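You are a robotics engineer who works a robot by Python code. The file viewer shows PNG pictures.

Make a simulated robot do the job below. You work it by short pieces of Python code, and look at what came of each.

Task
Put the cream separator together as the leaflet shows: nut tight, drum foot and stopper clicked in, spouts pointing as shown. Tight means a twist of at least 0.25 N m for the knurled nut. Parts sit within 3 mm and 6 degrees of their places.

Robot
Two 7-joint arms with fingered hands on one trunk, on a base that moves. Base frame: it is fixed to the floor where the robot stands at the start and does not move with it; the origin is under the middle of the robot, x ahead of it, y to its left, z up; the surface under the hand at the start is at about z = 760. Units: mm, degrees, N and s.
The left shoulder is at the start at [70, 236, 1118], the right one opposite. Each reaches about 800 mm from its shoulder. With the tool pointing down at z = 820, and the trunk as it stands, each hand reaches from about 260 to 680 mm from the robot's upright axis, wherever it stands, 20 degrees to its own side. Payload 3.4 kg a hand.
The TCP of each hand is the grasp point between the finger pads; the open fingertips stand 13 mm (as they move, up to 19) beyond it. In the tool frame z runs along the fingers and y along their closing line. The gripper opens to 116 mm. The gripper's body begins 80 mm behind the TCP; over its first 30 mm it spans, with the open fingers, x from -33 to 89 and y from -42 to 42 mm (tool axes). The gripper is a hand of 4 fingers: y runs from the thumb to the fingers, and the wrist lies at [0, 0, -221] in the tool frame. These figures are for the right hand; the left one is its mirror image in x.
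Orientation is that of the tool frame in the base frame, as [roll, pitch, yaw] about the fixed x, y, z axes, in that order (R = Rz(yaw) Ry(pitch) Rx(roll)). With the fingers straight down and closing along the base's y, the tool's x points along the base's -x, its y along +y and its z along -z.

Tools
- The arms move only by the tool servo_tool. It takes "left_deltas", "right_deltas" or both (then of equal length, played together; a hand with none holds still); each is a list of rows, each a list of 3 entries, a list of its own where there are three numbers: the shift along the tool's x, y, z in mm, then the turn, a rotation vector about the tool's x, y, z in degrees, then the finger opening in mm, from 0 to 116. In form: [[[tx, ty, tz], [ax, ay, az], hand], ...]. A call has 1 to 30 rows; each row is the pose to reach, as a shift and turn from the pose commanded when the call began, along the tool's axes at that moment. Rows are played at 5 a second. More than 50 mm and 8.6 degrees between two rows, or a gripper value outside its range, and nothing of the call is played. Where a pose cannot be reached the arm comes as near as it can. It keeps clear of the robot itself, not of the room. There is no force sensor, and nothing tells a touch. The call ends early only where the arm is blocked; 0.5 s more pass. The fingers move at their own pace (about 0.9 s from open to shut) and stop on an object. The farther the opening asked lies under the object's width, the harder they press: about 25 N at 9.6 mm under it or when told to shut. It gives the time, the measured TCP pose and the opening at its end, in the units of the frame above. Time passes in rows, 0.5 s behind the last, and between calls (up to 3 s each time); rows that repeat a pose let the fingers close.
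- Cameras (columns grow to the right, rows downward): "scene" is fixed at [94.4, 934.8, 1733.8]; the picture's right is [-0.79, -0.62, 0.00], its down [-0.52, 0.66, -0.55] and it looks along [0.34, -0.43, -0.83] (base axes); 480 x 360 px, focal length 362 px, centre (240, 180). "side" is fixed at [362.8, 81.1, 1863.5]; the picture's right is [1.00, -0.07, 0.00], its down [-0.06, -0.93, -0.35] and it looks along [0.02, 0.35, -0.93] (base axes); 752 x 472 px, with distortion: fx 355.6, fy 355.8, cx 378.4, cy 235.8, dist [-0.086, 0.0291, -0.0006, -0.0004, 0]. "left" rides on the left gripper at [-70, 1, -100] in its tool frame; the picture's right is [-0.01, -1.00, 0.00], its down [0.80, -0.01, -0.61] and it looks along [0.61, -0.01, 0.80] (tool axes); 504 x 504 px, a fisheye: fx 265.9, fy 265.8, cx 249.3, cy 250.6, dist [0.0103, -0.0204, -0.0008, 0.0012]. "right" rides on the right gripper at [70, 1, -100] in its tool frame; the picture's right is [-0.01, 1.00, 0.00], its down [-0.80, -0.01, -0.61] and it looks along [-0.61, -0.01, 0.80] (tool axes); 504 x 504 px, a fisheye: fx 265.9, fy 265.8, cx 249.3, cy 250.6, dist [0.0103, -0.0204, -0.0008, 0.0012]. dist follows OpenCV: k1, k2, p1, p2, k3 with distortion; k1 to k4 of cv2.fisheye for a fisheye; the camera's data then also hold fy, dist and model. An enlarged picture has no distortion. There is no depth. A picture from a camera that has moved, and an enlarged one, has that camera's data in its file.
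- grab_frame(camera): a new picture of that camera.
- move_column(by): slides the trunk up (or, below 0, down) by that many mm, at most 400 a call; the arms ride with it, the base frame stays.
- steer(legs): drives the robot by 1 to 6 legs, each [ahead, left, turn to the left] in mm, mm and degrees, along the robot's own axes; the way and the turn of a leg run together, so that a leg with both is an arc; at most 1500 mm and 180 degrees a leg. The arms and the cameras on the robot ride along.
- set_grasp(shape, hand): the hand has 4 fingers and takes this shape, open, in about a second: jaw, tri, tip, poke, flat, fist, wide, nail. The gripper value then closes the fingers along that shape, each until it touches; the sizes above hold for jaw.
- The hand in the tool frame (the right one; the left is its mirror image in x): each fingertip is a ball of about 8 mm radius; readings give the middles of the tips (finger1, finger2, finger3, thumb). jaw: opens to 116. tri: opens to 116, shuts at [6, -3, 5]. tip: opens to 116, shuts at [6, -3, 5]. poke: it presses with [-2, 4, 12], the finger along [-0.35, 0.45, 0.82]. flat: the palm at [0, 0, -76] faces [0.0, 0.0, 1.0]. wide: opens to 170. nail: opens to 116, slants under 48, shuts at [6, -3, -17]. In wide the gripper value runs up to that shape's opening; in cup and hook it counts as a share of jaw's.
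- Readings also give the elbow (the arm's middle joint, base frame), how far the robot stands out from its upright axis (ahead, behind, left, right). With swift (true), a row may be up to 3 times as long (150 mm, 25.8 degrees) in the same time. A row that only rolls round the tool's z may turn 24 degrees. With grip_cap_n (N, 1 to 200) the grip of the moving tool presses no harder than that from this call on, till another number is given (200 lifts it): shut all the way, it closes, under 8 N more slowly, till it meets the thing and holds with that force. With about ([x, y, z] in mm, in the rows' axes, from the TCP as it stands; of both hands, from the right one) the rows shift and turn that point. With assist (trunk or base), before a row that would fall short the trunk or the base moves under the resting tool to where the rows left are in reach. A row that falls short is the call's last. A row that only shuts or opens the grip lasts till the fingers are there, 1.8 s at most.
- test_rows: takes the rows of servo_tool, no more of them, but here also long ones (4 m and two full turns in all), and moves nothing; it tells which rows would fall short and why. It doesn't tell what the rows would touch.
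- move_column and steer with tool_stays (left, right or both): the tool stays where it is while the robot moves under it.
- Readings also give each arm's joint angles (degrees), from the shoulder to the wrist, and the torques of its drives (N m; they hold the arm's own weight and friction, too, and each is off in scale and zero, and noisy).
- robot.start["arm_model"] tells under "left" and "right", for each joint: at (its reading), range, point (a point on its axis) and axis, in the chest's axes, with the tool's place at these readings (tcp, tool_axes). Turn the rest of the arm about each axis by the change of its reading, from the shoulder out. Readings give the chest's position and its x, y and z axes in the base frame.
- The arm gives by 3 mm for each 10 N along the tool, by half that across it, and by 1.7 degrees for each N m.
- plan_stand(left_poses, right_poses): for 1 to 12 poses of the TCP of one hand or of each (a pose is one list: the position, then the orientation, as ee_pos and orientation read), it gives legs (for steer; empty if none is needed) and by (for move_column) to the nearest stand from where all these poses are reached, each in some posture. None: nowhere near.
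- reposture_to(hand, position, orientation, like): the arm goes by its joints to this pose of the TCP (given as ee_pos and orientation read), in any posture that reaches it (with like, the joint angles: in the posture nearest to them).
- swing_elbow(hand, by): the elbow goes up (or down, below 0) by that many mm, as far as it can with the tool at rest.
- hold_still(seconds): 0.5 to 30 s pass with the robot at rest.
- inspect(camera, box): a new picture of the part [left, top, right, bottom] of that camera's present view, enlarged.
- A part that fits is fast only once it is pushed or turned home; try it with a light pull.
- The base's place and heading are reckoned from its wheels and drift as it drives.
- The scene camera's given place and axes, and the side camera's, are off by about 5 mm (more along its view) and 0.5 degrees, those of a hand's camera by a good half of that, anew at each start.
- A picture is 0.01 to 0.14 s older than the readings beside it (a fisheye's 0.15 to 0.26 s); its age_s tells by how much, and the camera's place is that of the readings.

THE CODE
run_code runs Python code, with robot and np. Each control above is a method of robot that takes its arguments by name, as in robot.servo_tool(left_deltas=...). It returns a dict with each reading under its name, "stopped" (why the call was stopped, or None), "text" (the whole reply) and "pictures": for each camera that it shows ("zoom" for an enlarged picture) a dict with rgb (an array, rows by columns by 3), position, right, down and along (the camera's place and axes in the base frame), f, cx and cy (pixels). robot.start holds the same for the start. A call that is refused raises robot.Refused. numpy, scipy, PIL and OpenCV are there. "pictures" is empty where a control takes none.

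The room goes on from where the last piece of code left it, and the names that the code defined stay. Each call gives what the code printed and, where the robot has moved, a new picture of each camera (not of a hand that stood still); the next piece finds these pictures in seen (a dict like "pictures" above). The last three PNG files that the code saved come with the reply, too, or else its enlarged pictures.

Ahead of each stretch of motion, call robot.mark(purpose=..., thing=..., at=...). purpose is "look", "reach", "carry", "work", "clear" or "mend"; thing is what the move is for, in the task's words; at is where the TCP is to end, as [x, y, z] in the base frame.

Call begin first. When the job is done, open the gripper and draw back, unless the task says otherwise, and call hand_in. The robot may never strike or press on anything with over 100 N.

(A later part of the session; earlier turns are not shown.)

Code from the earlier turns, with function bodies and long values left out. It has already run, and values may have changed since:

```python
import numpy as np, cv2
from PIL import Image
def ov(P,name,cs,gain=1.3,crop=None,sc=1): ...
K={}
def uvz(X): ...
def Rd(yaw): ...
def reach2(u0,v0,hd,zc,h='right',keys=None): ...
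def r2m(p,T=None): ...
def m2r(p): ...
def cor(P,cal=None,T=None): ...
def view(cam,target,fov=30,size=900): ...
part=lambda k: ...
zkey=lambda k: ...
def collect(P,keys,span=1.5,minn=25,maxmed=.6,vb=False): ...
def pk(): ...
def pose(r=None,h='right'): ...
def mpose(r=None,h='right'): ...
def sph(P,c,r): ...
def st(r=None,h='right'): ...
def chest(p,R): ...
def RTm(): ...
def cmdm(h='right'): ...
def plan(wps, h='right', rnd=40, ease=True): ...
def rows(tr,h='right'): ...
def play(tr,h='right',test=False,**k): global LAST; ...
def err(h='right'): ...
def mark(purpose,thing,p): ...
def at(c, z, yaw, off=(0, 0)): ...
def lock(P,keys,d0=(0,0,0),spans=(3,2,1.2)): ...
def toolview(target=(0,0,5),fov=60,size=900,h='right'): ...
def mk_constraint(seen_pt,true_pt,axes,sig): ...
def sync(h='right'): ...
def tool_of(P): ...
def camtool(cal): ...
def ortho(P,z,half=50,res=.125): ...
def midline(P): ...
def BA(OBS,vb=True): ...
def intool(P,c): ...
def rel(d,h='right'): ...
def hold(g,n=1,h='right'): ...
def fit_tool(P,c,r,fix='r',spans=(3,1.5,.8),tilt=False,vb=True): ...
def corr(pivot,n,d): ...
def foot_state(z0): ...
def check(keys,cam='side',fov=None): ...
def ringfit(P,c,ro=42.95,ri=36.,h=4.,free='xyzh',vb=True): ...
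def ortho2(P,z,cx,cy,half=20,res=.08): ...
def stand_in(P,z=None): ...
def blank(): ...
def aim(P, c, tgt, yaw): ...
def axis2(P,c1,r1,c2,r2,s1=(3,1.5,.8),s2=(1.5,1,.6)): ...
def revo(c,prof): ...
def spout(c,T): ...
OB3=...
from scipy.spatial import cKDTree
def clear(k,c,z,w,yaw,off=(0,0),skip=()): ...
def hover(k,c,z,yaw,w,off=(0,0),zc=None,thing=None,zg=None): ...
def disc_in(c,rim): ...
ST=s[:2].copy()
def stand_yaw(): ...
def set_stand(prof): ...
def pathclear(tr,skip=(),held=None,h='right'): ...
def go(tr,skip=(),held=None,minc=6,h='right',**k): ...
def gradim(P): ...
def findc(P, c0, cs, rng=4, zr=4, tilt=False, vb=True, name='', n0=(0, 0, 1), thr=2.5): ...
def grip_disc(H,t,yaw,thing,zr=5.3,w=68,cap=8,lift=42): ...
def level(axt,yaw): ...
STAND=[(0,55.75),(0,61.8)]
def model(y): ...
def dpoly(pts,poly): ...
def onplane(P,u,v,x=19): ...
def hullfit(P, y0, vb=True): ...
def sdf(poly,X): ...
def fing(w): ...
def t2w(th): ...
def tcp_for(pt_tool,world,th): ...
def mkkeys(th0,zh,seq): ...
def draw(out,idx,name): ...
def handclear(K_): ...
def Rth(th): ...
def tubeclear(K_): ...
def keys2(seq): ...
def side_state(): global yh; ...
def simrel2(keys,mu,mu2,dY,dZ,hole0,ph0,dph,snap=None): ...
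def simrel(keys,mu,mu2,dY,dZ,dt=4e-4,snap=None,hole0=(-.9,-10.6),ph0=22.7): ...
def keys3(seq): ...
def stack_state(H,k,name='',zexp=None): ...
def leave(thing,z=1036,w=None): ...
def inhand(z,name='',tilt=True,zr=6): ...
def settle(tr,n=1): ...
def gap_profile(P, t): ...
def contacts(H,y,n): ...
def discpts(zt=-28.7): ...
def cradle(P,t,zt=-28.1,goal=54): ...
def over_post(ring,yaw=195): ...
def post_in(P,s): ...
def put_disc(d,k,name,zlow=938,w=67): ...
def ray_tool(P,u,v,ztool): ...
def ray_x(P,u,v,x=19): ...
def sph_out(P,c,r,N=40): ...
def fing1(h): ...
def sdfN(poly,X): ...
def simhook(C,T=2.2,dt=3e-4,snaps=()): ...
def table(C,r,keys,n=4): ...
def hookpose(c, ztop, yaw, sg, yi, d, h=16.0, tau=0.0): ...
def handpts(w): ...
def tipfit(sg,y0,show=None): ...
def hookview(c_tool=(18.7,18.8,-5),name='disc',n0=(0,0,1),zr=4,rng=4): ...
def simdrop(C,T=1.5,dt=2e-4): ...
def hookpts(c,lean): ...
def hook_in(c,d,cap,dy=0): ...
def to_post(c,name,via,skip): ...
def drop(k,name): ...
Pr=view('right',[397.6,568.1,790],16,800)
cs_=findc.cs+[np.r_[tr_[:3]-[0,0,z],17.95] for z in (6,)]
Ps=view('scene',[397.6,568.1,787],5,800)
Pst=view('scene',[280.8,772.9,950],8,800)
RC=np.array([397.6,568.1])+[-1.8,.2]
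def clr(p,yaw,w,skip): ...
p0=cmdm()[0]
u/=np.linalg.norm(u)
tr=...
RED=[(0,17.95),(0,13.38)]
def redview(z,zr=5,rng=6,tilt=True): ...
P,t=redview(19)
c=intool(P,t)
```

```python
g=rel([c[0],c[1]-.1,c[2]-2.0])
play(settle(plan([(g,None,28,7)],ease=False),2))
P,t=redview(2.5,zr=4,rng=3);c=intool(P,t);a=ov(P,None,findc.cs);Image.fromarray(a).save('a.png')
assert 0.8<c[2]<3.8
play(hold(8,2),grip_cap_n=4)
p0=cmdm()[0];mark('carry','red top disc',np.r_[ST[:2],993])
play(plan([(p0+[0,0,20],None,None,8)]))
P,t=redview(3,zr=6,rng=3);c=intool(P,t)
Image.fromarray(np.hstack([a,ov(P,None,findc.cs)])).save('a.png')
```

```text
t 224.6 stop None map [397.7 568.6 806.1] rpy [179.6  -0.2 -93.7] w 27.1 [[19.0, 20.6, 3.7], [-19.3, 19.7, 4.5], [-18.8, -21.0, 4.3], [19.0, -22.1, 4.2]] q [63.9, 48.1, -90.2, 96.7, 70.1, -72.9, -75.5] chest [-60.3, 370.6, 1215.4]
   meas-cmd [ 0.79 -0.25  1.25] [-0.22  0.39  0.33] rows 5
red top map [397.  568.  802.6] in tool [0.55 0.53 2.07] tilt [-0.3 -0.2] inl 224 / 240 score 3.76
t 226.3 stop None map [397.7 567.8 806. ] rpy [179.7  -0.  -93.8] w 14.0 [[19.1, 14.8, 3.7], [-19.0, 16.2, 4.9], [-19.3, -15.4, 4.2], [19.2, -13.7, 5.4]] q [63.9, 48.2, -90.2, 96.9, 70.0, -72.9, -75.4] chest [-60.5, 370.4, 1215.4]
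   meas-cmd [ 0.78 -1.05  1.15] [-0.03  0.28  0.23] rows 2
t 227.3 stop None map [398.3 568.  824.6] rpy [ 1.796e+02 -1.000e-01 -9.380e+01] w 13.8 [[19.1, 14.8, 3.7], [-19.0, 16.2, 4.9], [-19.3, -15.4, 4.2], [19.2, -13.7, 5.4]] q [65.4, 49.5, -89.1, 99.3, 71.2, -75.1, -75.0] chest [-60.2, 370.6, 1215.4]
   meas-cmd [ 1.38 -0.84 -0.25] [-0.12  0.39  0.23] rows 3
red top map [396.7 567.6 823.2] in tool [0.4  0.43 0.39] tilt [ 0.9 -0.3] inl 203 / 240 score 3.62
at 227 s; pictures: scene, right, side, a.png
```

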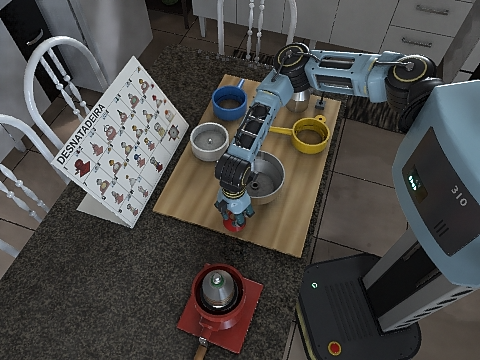

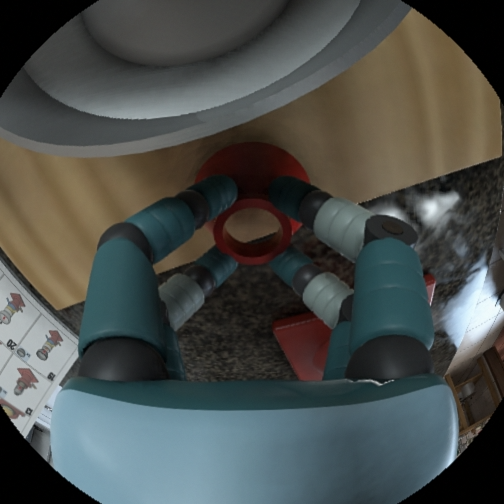

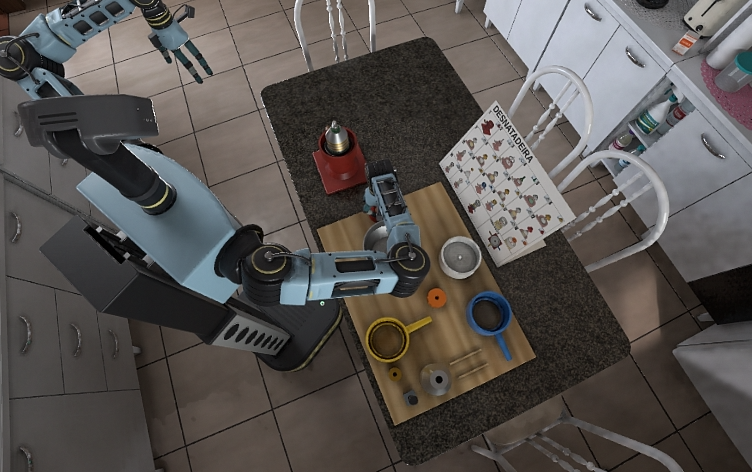

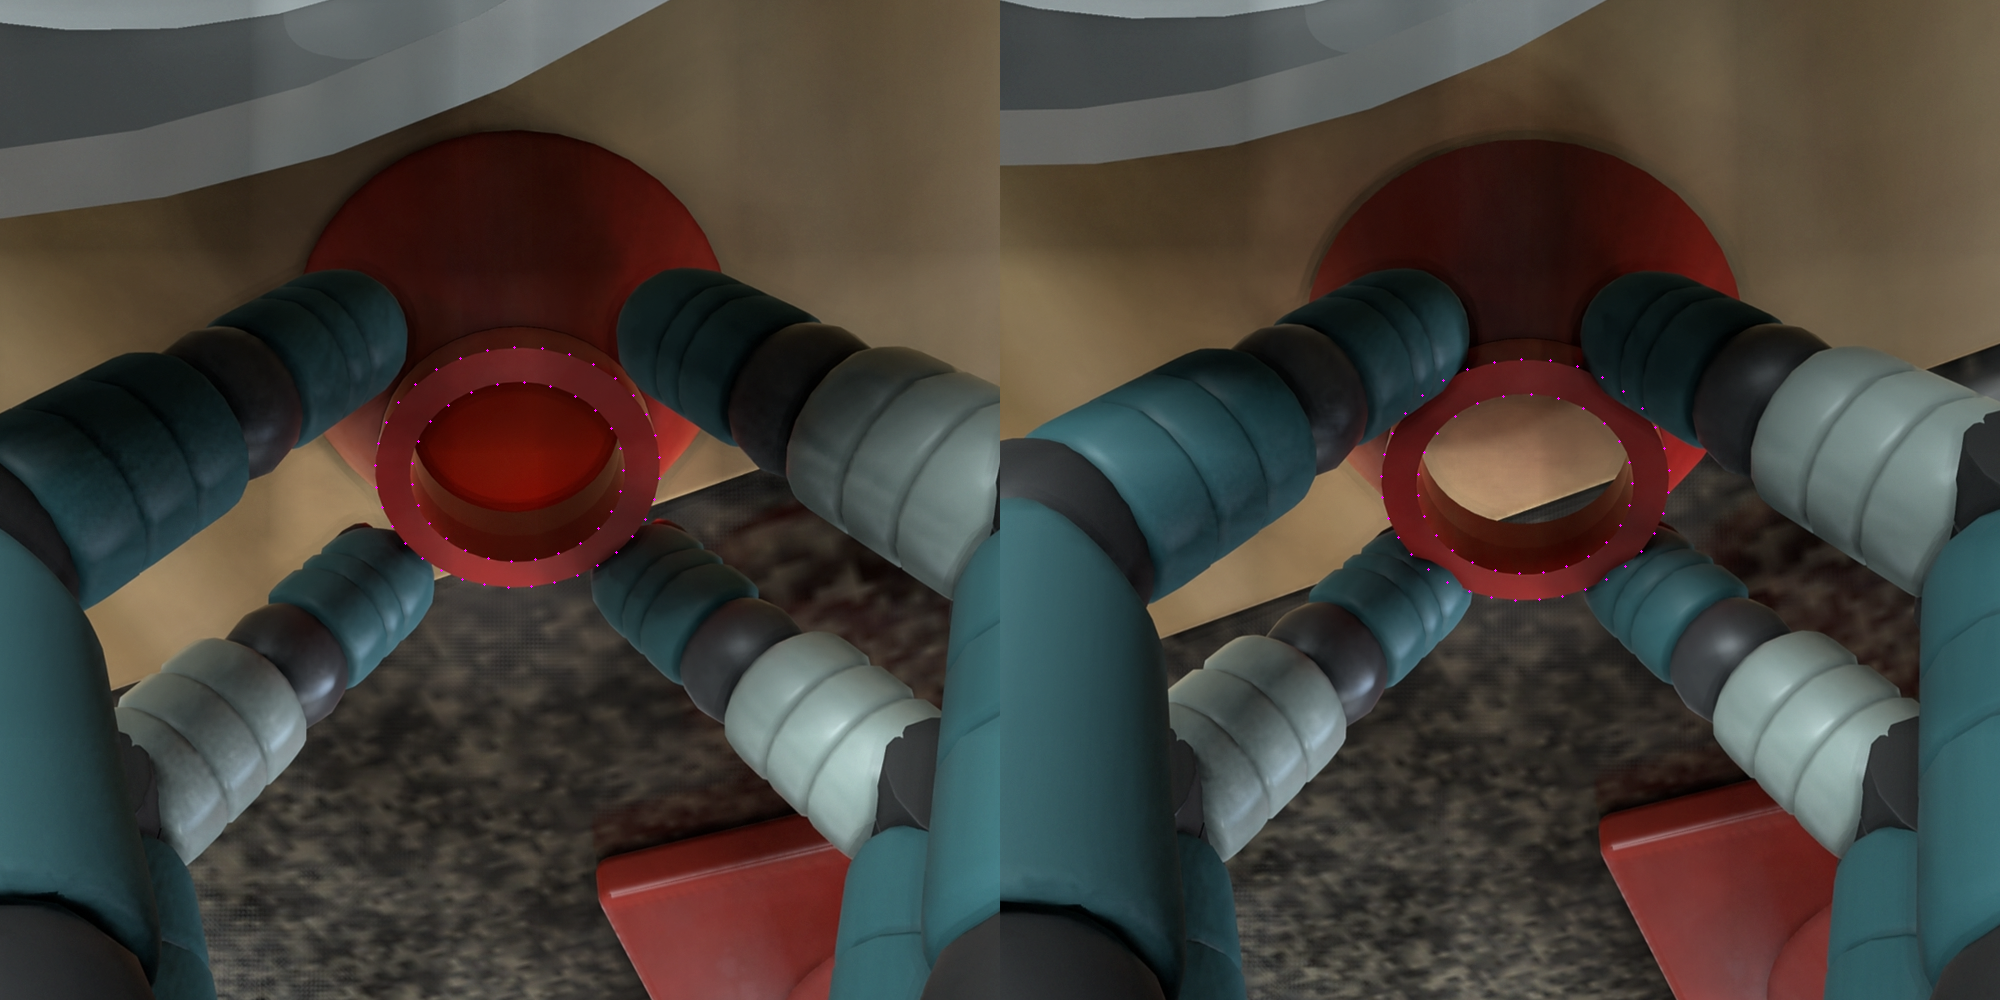

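```python
del OB3['red']
a_=np.linspace(0,2*np.pi,24,endpoint=False);HP=np.c_[34*np.cos(a_),34*np.sin(a_),np.full(24,35.5)]
p0=cmdm()[0];q=over_post([.4,.4],215);u=(q-p0[:2]);u/=np.linalg.norm(u)
tr=plan([(p0+[-4,12,60],None,None,30),(np.r_[q-u*95,1058],228,None,42),(np.r_[q,1058],215,None,30),(np.r_[q,1003],215,None,18)],rnd=[25,45,10])
print(pathclear(tr[:-4],(),HP))
go(settle(tr,2),skip=('stand',),held=HP)
P,t=redview(.4,zr=4,rng=3);c=intool(P,t);a=ov(P,None,findc.cs)
H=toolview((0,0,50),75,1000);s=findc(H,K['stand_o'],STAND,rng=6,name='stand');cs_=findc.cs;print('axis at tube top',intool(H,s[:3]+[0,0,74.3]).round(2))
pt=findc(P,np.r_[s[:2],s[2]+99.3],[(0,4.8),(-2.2,5.9)],rng=3,zr=1,name='post top')
Image.fromarray(np.hstack([ov(P,None,findc.cs),ov(H,None,cs_)])).save('a.png')
```

```text
{'tank': (22.0, 0), 'stand': (15.1, 10)}
clearance {'tank': (22.0, 0)}
t 230.7 stop None map [ 279.1  773.5 1003.1] rpy [ 179.9   -0.3 -144.8] w 14.9 [[19.1, 14.8, 3.7], [-19.0, 16.2, 4.9], [-19.3, -15.4, 4.2], [18.9, -14.2, 5.1]] q [85.1, 5.0, -80.1, 63.9, 81.6, -96.0, -17.9] chest [-59.4, 371.7, 1215.3]
   meas-cmd [-0.7   0.15  0.13] [-0.06  0.34  0.23] rows 17
red top map [ 279.4  774.  1001.1] in tool [0.35 0.55 0.22] tilt [0.2 0.4] inl 193 / 240 score 3.78
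stand map [280.2 773.8 906.3] in tool [-0.55 -0.24 94.95] tilt [0. 0.] inl 115 / 240 score 3.12
axis at tube top [-0.29 -0.1  20.65]
post top map [ 278.3  772.6 1008.4] in tool [ 2.08  0.09 -7.11] tilt [0. 0.] inl 149 / 240 score 3.80
at 231 s; pictures: scene, right, side, a.png
```

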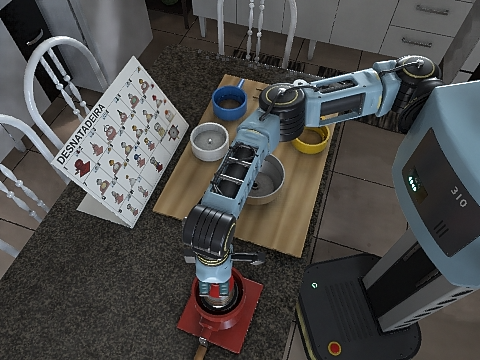

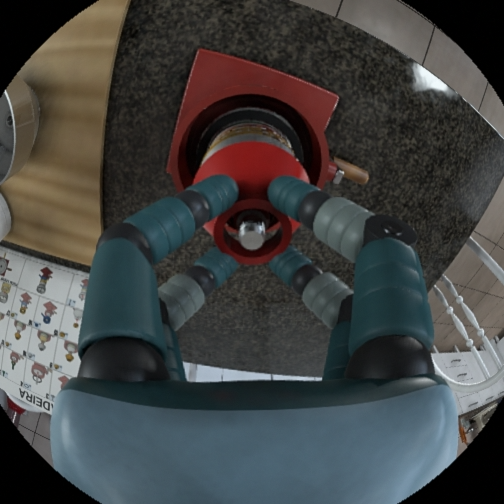

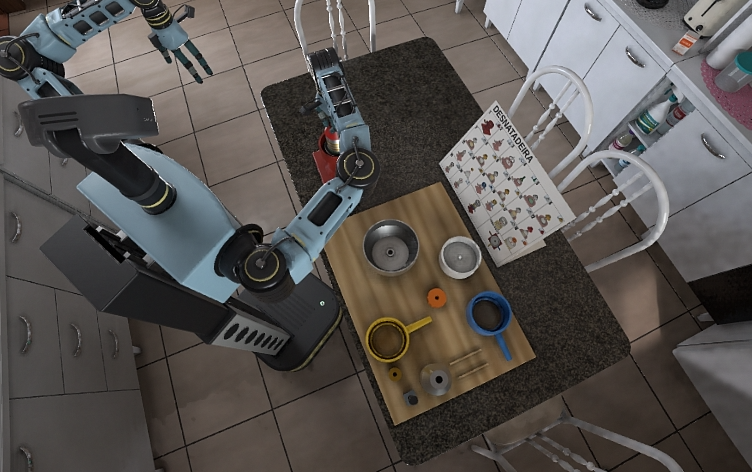

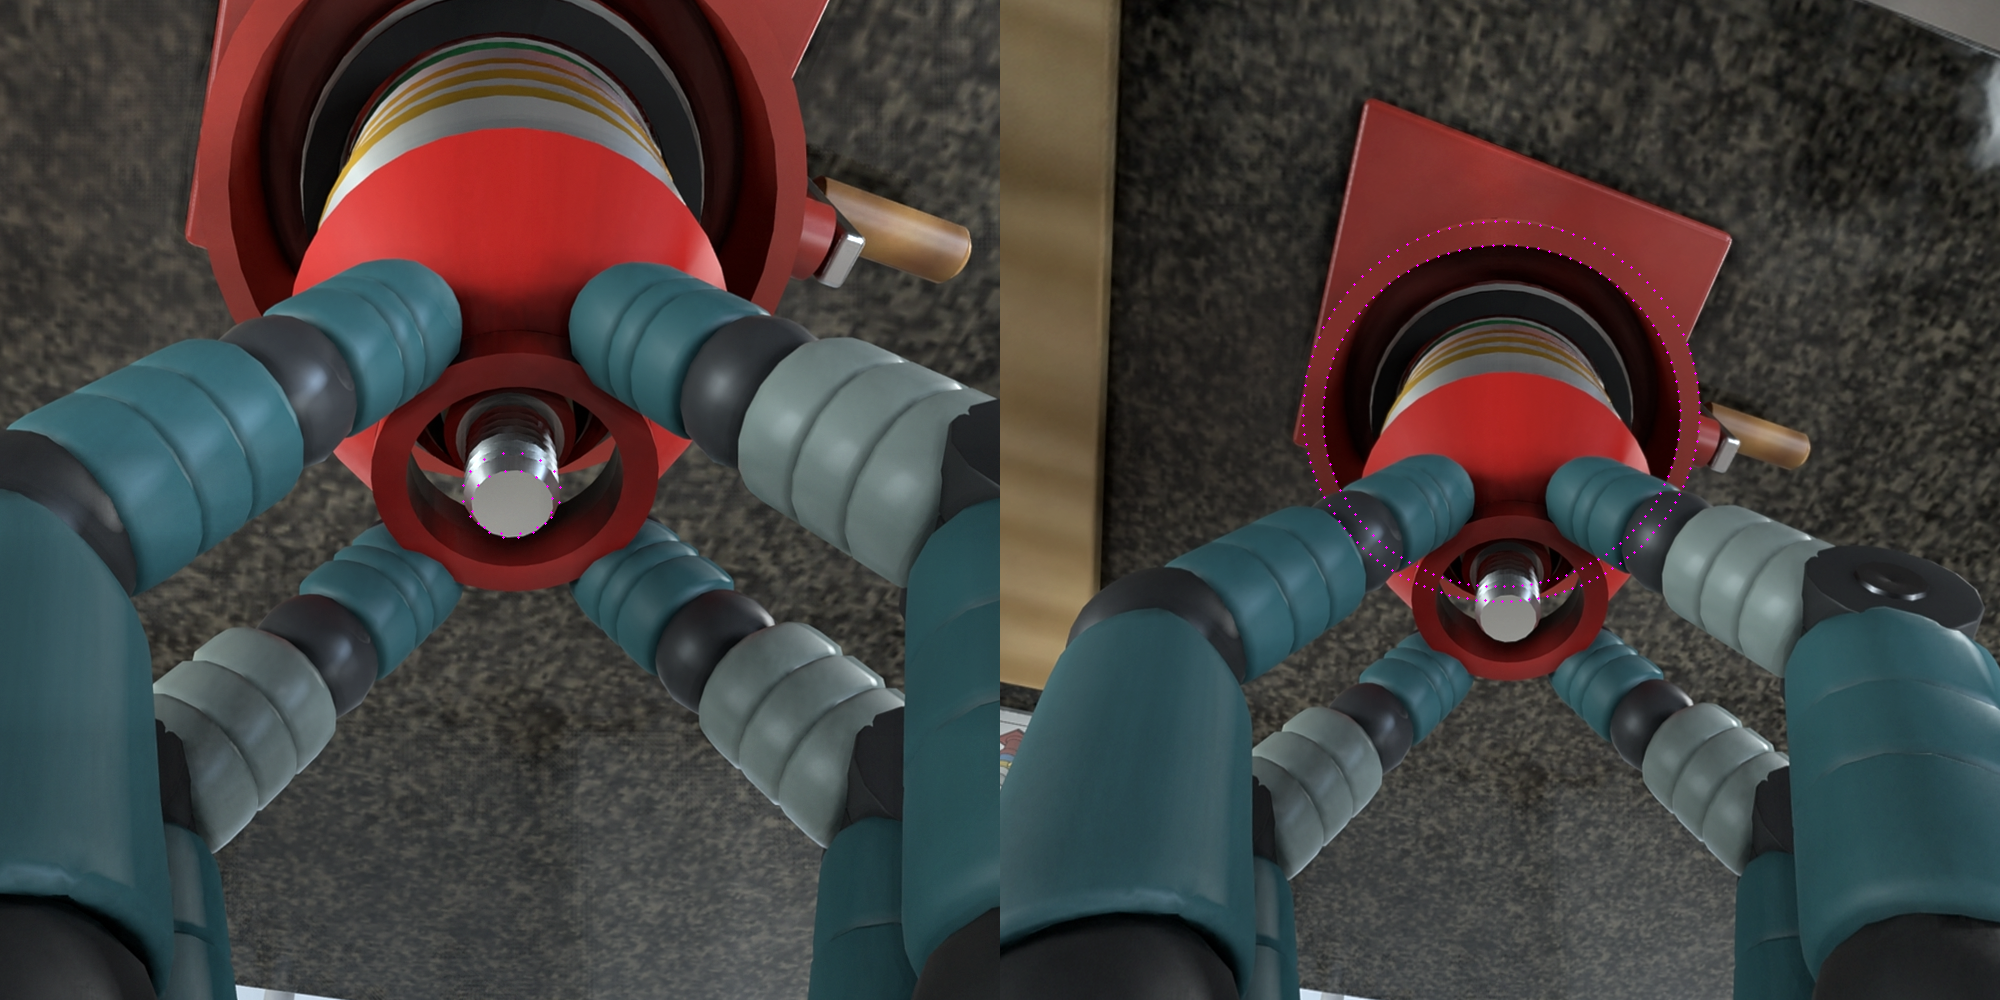

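```python
g=rel([-.3,-.5,14.5])
tr=plan([(g,None,None,5)],ease=False);play(tr)
p3=np.r_[g[:2],1040];mark('clear','red top disc',p3)
tr=hold(34,2)+[(p,R,40) for p,R,_ in plan([(p3,None,40,25)])]
play(settle(tr,1))
H=toolview((0,0,80),55,1100);s=findc(H,K['stand_o'],STAND,rng=5,name='stand');t=findc(H,s[:3]+[0,0,79.7],RED+[(-34.8,33.85)],rng=2,zr=4,tilt=True,name='red');print((t[:3]-s[:3]).round(1))
ov(H,'a.png',findc.cs)
check(['hood_o','nut_o','stop_o'],'side');0
```

```text
t 231.8 stop None map [280.  772.3 988.6] rpy [ 179.8   -0.2 -144.8] w 14.9 [[19.1, 14.8, 3.7], [-19.0, 16.2, 4.9], [-19.4, -14.1, 4.5], [18.9, -14.2, 5.1]] q [83.7, 5.2, -80.7, 64.1, 80.7, -94.7, -18.0] chest [-59.8, 371.6, 1215.4]
   meas-cmd [-0.34 -0.73  0.13] [0.08 0.32 0.23] rows 3
t 234.4 stop None map [ 279.5  773.6 1041. ] rpy [ 179.9   -0.3 -144.8] w 40.8 [[18.6, 28.5, 4.3], [-18.2, 28.4, 4.7], [-19.1, -28.0, 3.6], [19.6, -28.3, 3.8]] q [89.2, 4.5, -79.0, 62.9, 84.4, -99.1, -18.1] chest [-59.6, 371.8, 1215.0]
   meas-cmd [-0.74  0.52  1.03] [-0.06  0.34  0.23] rows 6
stand map [279.8 773.3 909.2] in tool [-1.0000e-01  4.6000e-01  1.2977e+02] tilt [0. 0.] inl 161 / 240 score 3.06
red map [280.2 772.3 988. ] in tool [ 0.44 -0.33 50.96] tilt [-0.2 -0. ] inl 287 / 360 score 3.49
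[ 0.4 -1.  78.8]
hood_o side shift [0.05 0.02] good 69 /72
nut_o side shift [-0.02  0.04] good 70 /72
stop_o side shift [-0.02  0.07] good 59 /72
at 234 s; pictures: scene, right, side, a.png
```

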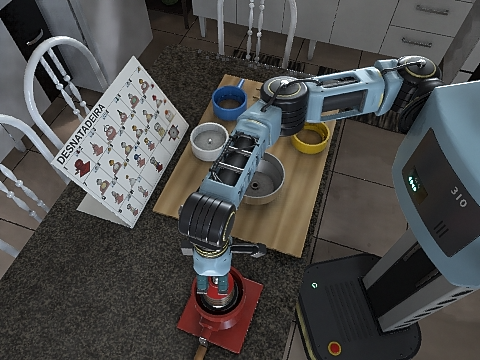

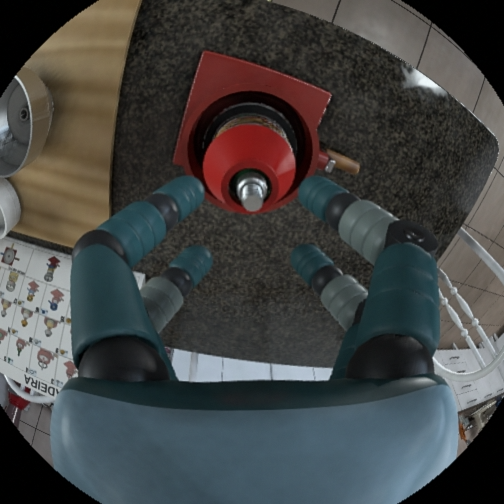

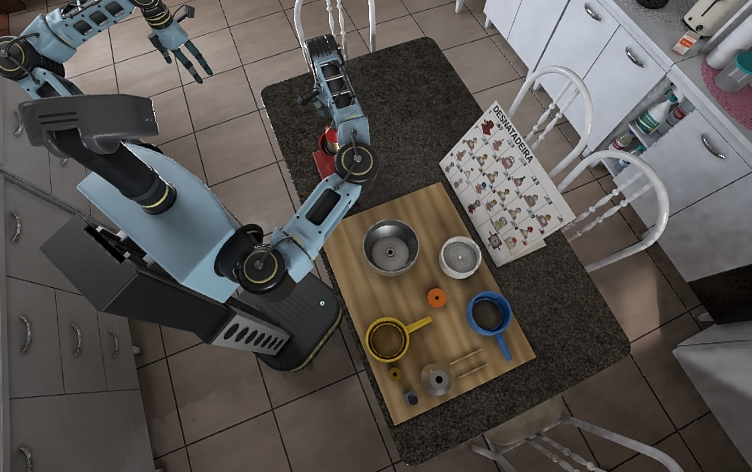

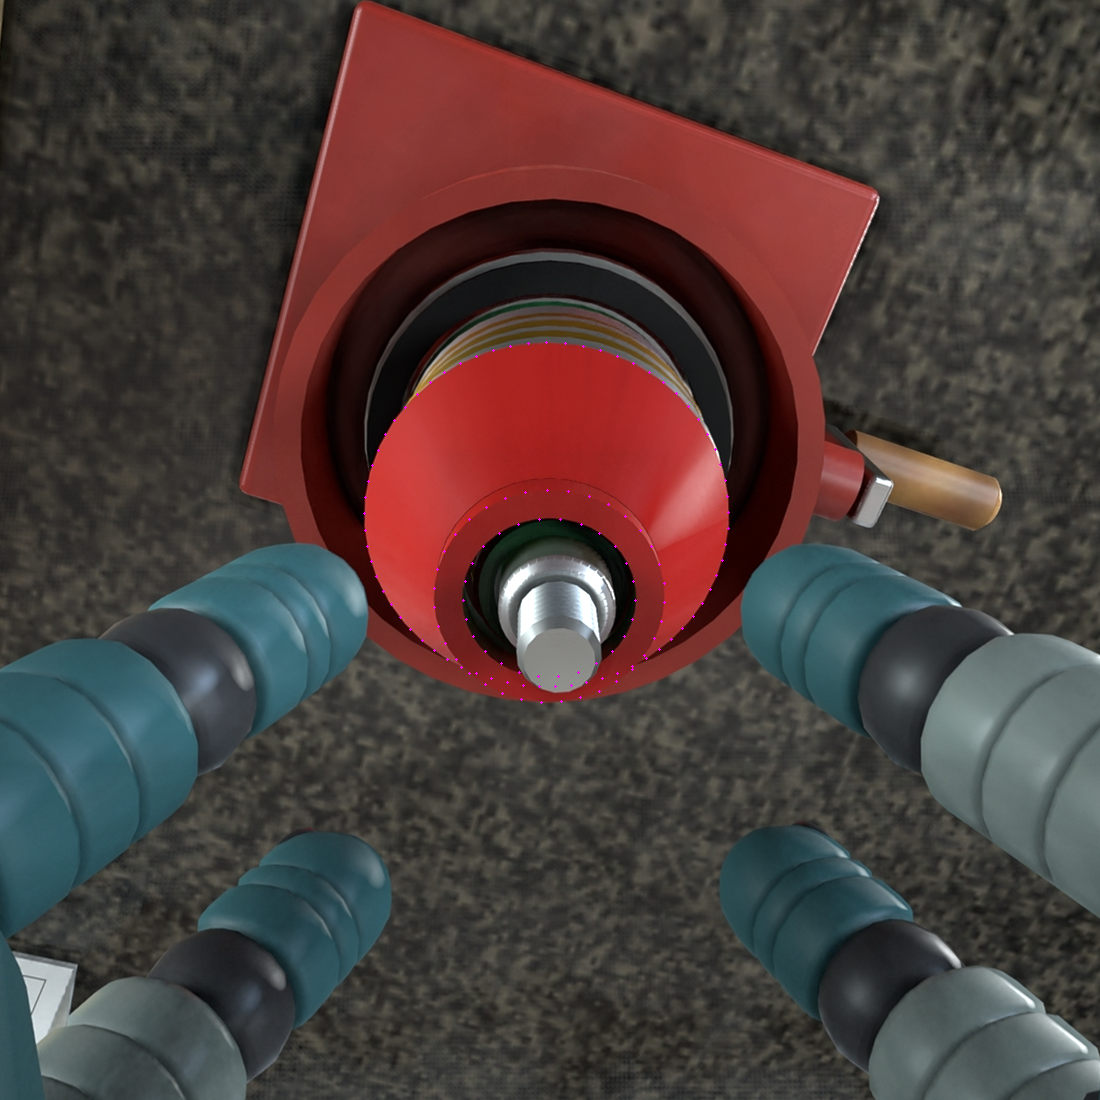

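```python
set_stand([(34,897),(34,953),(18,982),(18,988),(8.3,988),(6,1007.5)])
HC=np.array([516.9,46.1])+[-2.4,-.8];p0=cmdm()[0];u=(HC-p0[:2]);u/=np.linalg.norm(u)
mark('reach','hood',np.r_[HC,824])
tr=plan([(np.r_[p0[:2]+u*115,1040],None,55,46),(np.r_[HC-u*50,945],210,94,48),(np.r_[HC,890],210,94,34),(np.r_[HC,824],210,94,22)],rnd=[40,30,12])
go(settle(tr,2),skip=('hood',),minc=6)
HOOD=[(0,24.0),(0,9.4)]
def hoodview(z=-44,zr=5,rng=5):
    P=toolview((0,0,-20),75,1000);p,R=tool_of(P);t=findc(P,p+R@[0,0,z],HOOD+[(-39,41.9)],name='hood top',tilt=True,zr=zr,rng=rng);return P,t
P,t=hoodview();ov(P,'a.png',findc.cs);c=intool(P,t)
```

```text
clearance {'stand': (19.7, 1), 'stop': (32.5, 21)}
t 240.1 stop None map [515.1  44.5 823.1] rpy [ 1.798e+02 -1.000e-01 -1.498e+02] w 92.9 [[19.0, 54.3, 5.1], [-18.7, 54.6, 5.1], [-18.7, -55.7, 5.1], [18.3, -55.7, 4.7]] q [80.7, 122.5, -117.8, 91.5, 95.2, -54.5, -105.1] chest [-59.3, 368.3, 1212.7]
   meas-cmd [ 0.61 -0.77 -0.86] [0.16 0.22 0.23] rows 24
hood top map [515.1  46.  865.8] in tool [ -0.26   0.92 -43.59] tilt [-0.1  0.2] inl 250 / 360 score 2.70
at 240 s; pictures: scene, right, side, a.png
```

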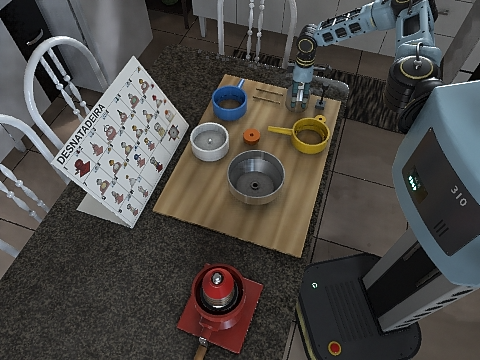

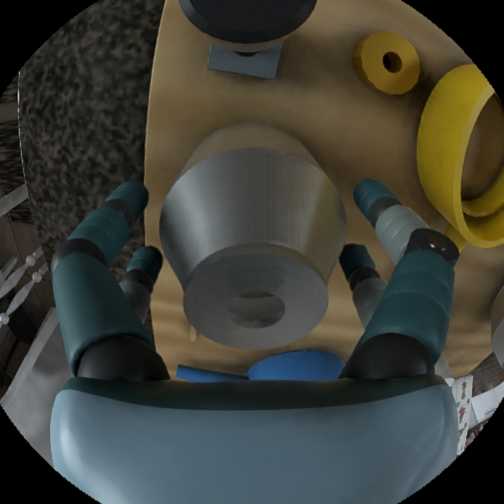

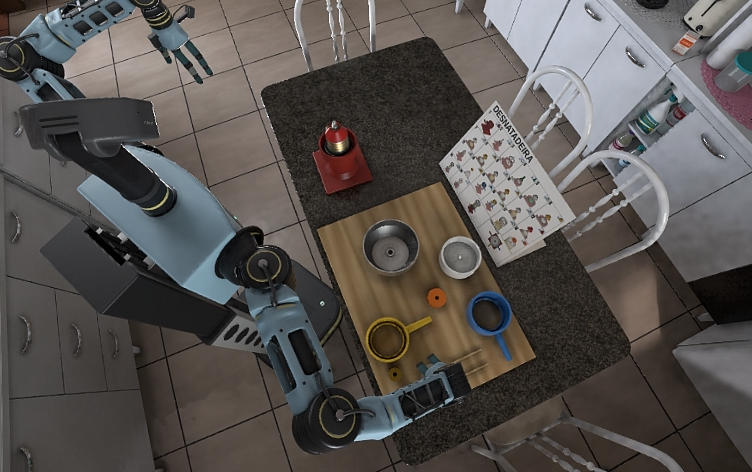

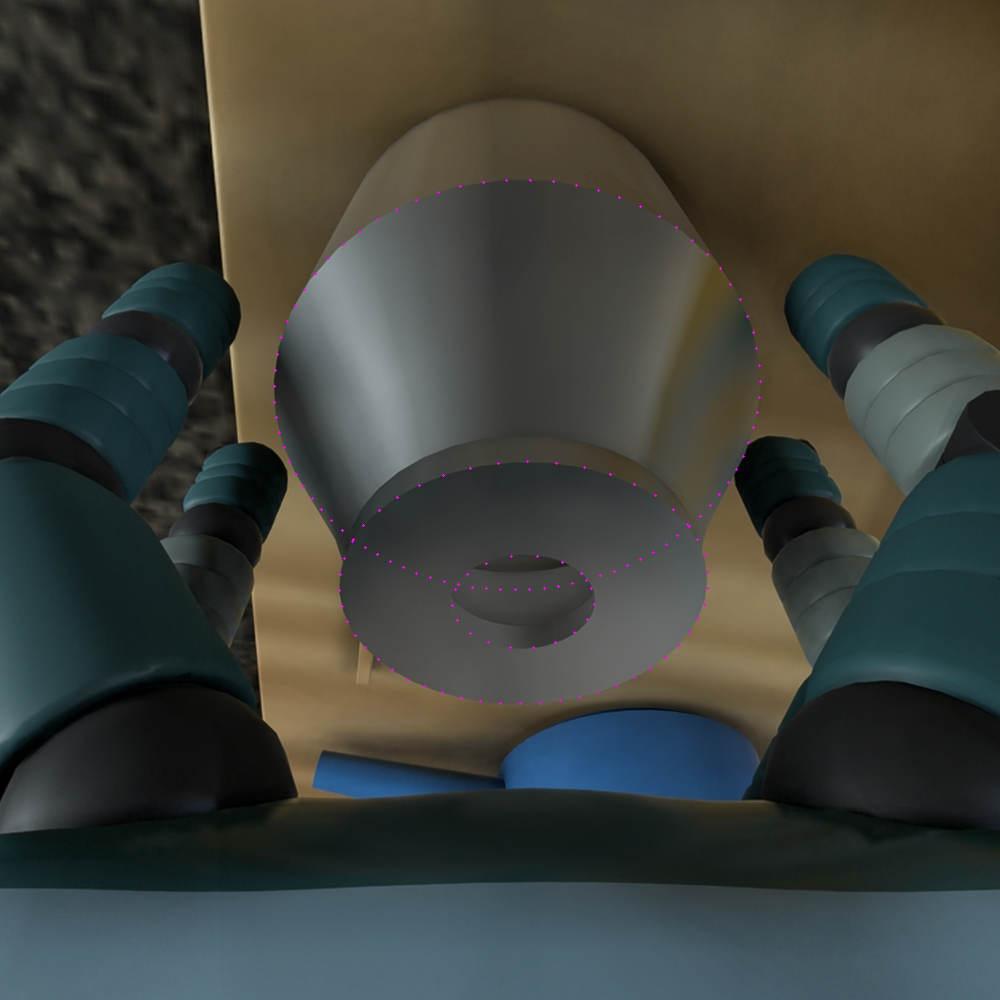

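```python
Pn=view('right',[405.7,67,778],17,800);tn=findc(Pn,[405.7,67,782.7],[(0,18.7),(0,6.1)],rng=5,zr=3,name='nut')
Pk=view('right',[444.1,.9,820],60,800)
Image.fromarray(np.hstack([ov(Pn,None,findc.cs,gain=1.8),ov(Pk,None,[],gain=2)])).save('b.png')
play(hold(62,2),grip_cap_n=12)
p0=cmdm()[0];mark('carry','hood',np.r_[ST[:2],952])
play(plan([(p0+[0,0,24],None,None,10)]))
P,t=hoodview();ov(P,'a.png',findc.cs);c=intool(P,t)
```

```text
nut map [404.2  66.3 783.4] in tool [84.99 74.39 39.1 ] tilt [0. 0.] inl 171 / 240 score 3.23
t 241.3 stop None map [514.8  44.8 823.2] rpy [ 1.798e+02 -1.000e-01 -1.498e+02] w 69.0 [[19.2, 43.0, 5.2], [-19.1, 42.7, 5.4], [-19.3, -42.9, 4.6], [18.9, -41.7, 5.2]] q [80.8, 122.4, -117.9, 91.4, 95.2, -54.5, -105.1] chest [-59.1, 368.0, 1212.7]
   meas-cmd [ 0.31 -0.47 -0.76] [0.16 0.22 0.23] rows 2
t 242.4 stop None map [516.3  45.  848.6] rpy [ 179.8   -0.2 -149.8] w 68.9 [[19.2, 43.0, 5.2], [-19.1, 42.7, 5.4], [-19.3, -42.9, 4.6], [18.9, -41.7, 5.2]] q [78.9, 125.0, -112.8, 94.2, 95.0, -58.0, -104.7] chest [-58.8, 368.0, 1212.6]
   meas-cmd [ 1.8  -0.26  0.64] [0.11 0.3  0.23] rows 3
hood top map [516.3  46.  889.9] in tool [  0.17   0.71 -44.18] tilt [0.  0.4] inl 229 / 360 score 2.74
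at 242 s; pictures: scene, right, side, b.png, a.png
```

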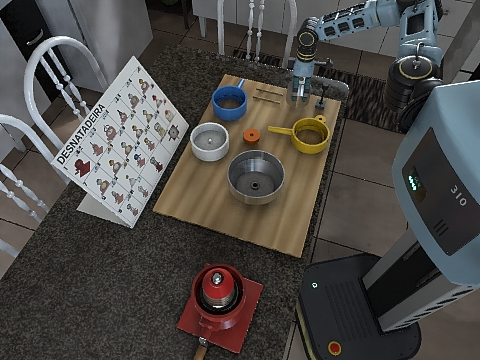

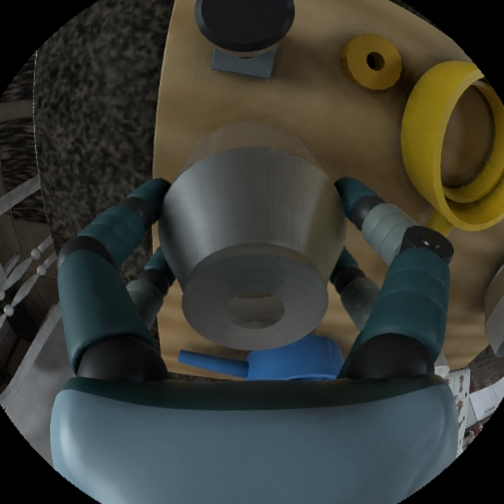

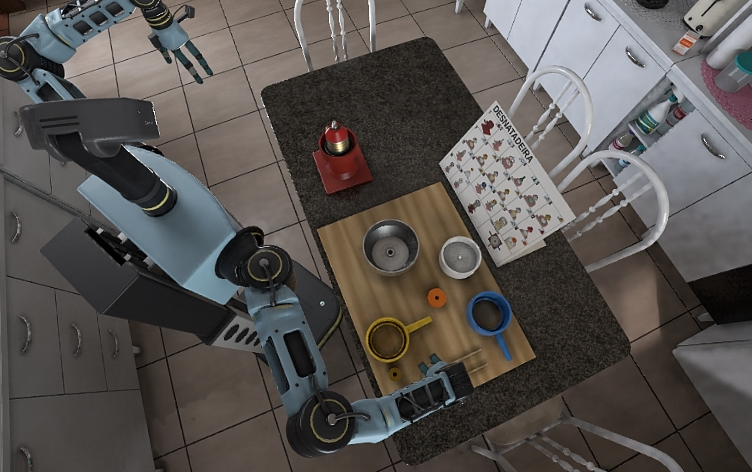

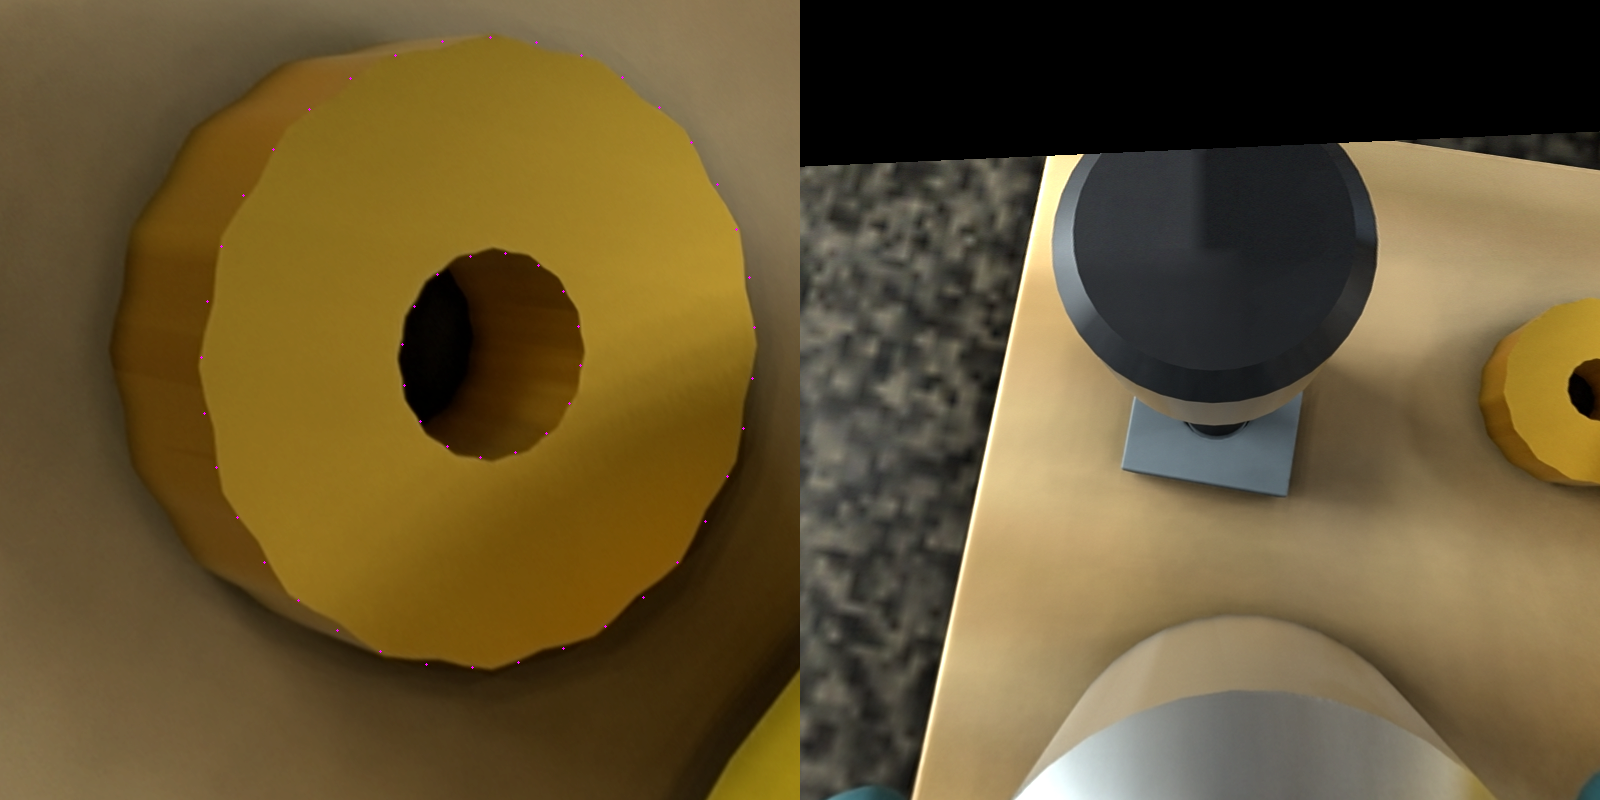

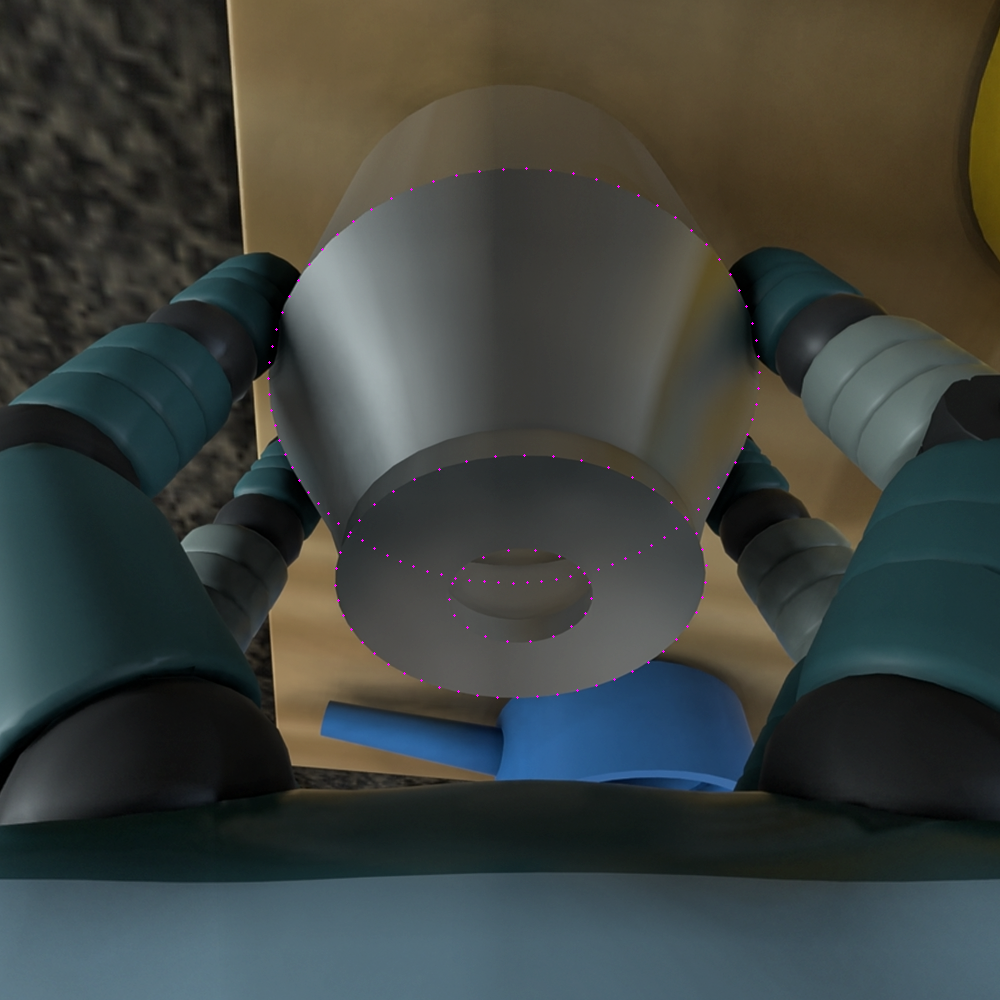

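```python
del OB3['hood']
HP=np.vstack([np.c_[42*np.cos(a_),42*np.sin(a_),np.full(24,z)] for z in (53,25)])
p0=cmdm()[0];q=over_post([.2,.7],198);u=(q-p0[:2]);u/=np.linalg.norm(u)
tr=plan([(p0+[0,5,70],None,None,32),(np.r_[q-u*135,1076],200,None,46),(np.r_[q,1076],198,None,34),(np.r_[q,1022],198,None,20)],rnd=[30,55,10])
print(pathclear(tr[:-4],(),HP))
go(settle(tr,2),skip=('stand',),held=HP)
P,t=hoodview();c=intool(P,t);a=ov(P,None,findc.cs)
H=toolview((30,0,110),60,1000);s=findc(H,K['stand_o'],STAND,rng=6,name='stand');cs_=findc.cs
print('hood axis at bottom',(t[:2]-97*t[3:]).round(1),'stand',s[:2].round(1))
Image.fromarray(np.hstack([a,ov(H,None,cs_)])).save('a.png')
```

```text
{'stop': (21.4, 0), 'stand': (15.6, 19)}
clearance {'stop': (21.4, 0)}
t 248.6 stop None map [ 281.   773.  1021.7] rpy [-179.9   -0.3 -161.9] w 68.5 [[19.2, 43.0, 5.2], [-19.1, 42.7, 5.4], [-19.3, -42.9, 4.6], [18.9, -41.7, 5.2]] q [89.8, 5.1, -83.3, 63.4, 87.0, -95.7, -0.9] chest [-60.0, 372.3, 1212.6]
   meas-cmd [ 1.44  0.16 -0.27] [-0.14  0.27  0.13] rows 26
hood top map [ 280.8  773.4 1063.6] in tool [ -0.43   0.65 -43.59] tilt [0.2 0.5] inl 284 / 360 score 3.31
stand map [279.6 772.1 908.8] in tool [  0.43   0.2  111.24] tilt [0. 0.] inl 107 / 240 score 2.27
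hood axis at bottom [280.4 772.6] stand [279.6 772.1]
at 249 s; pictures: scene, right, side, a.png
```

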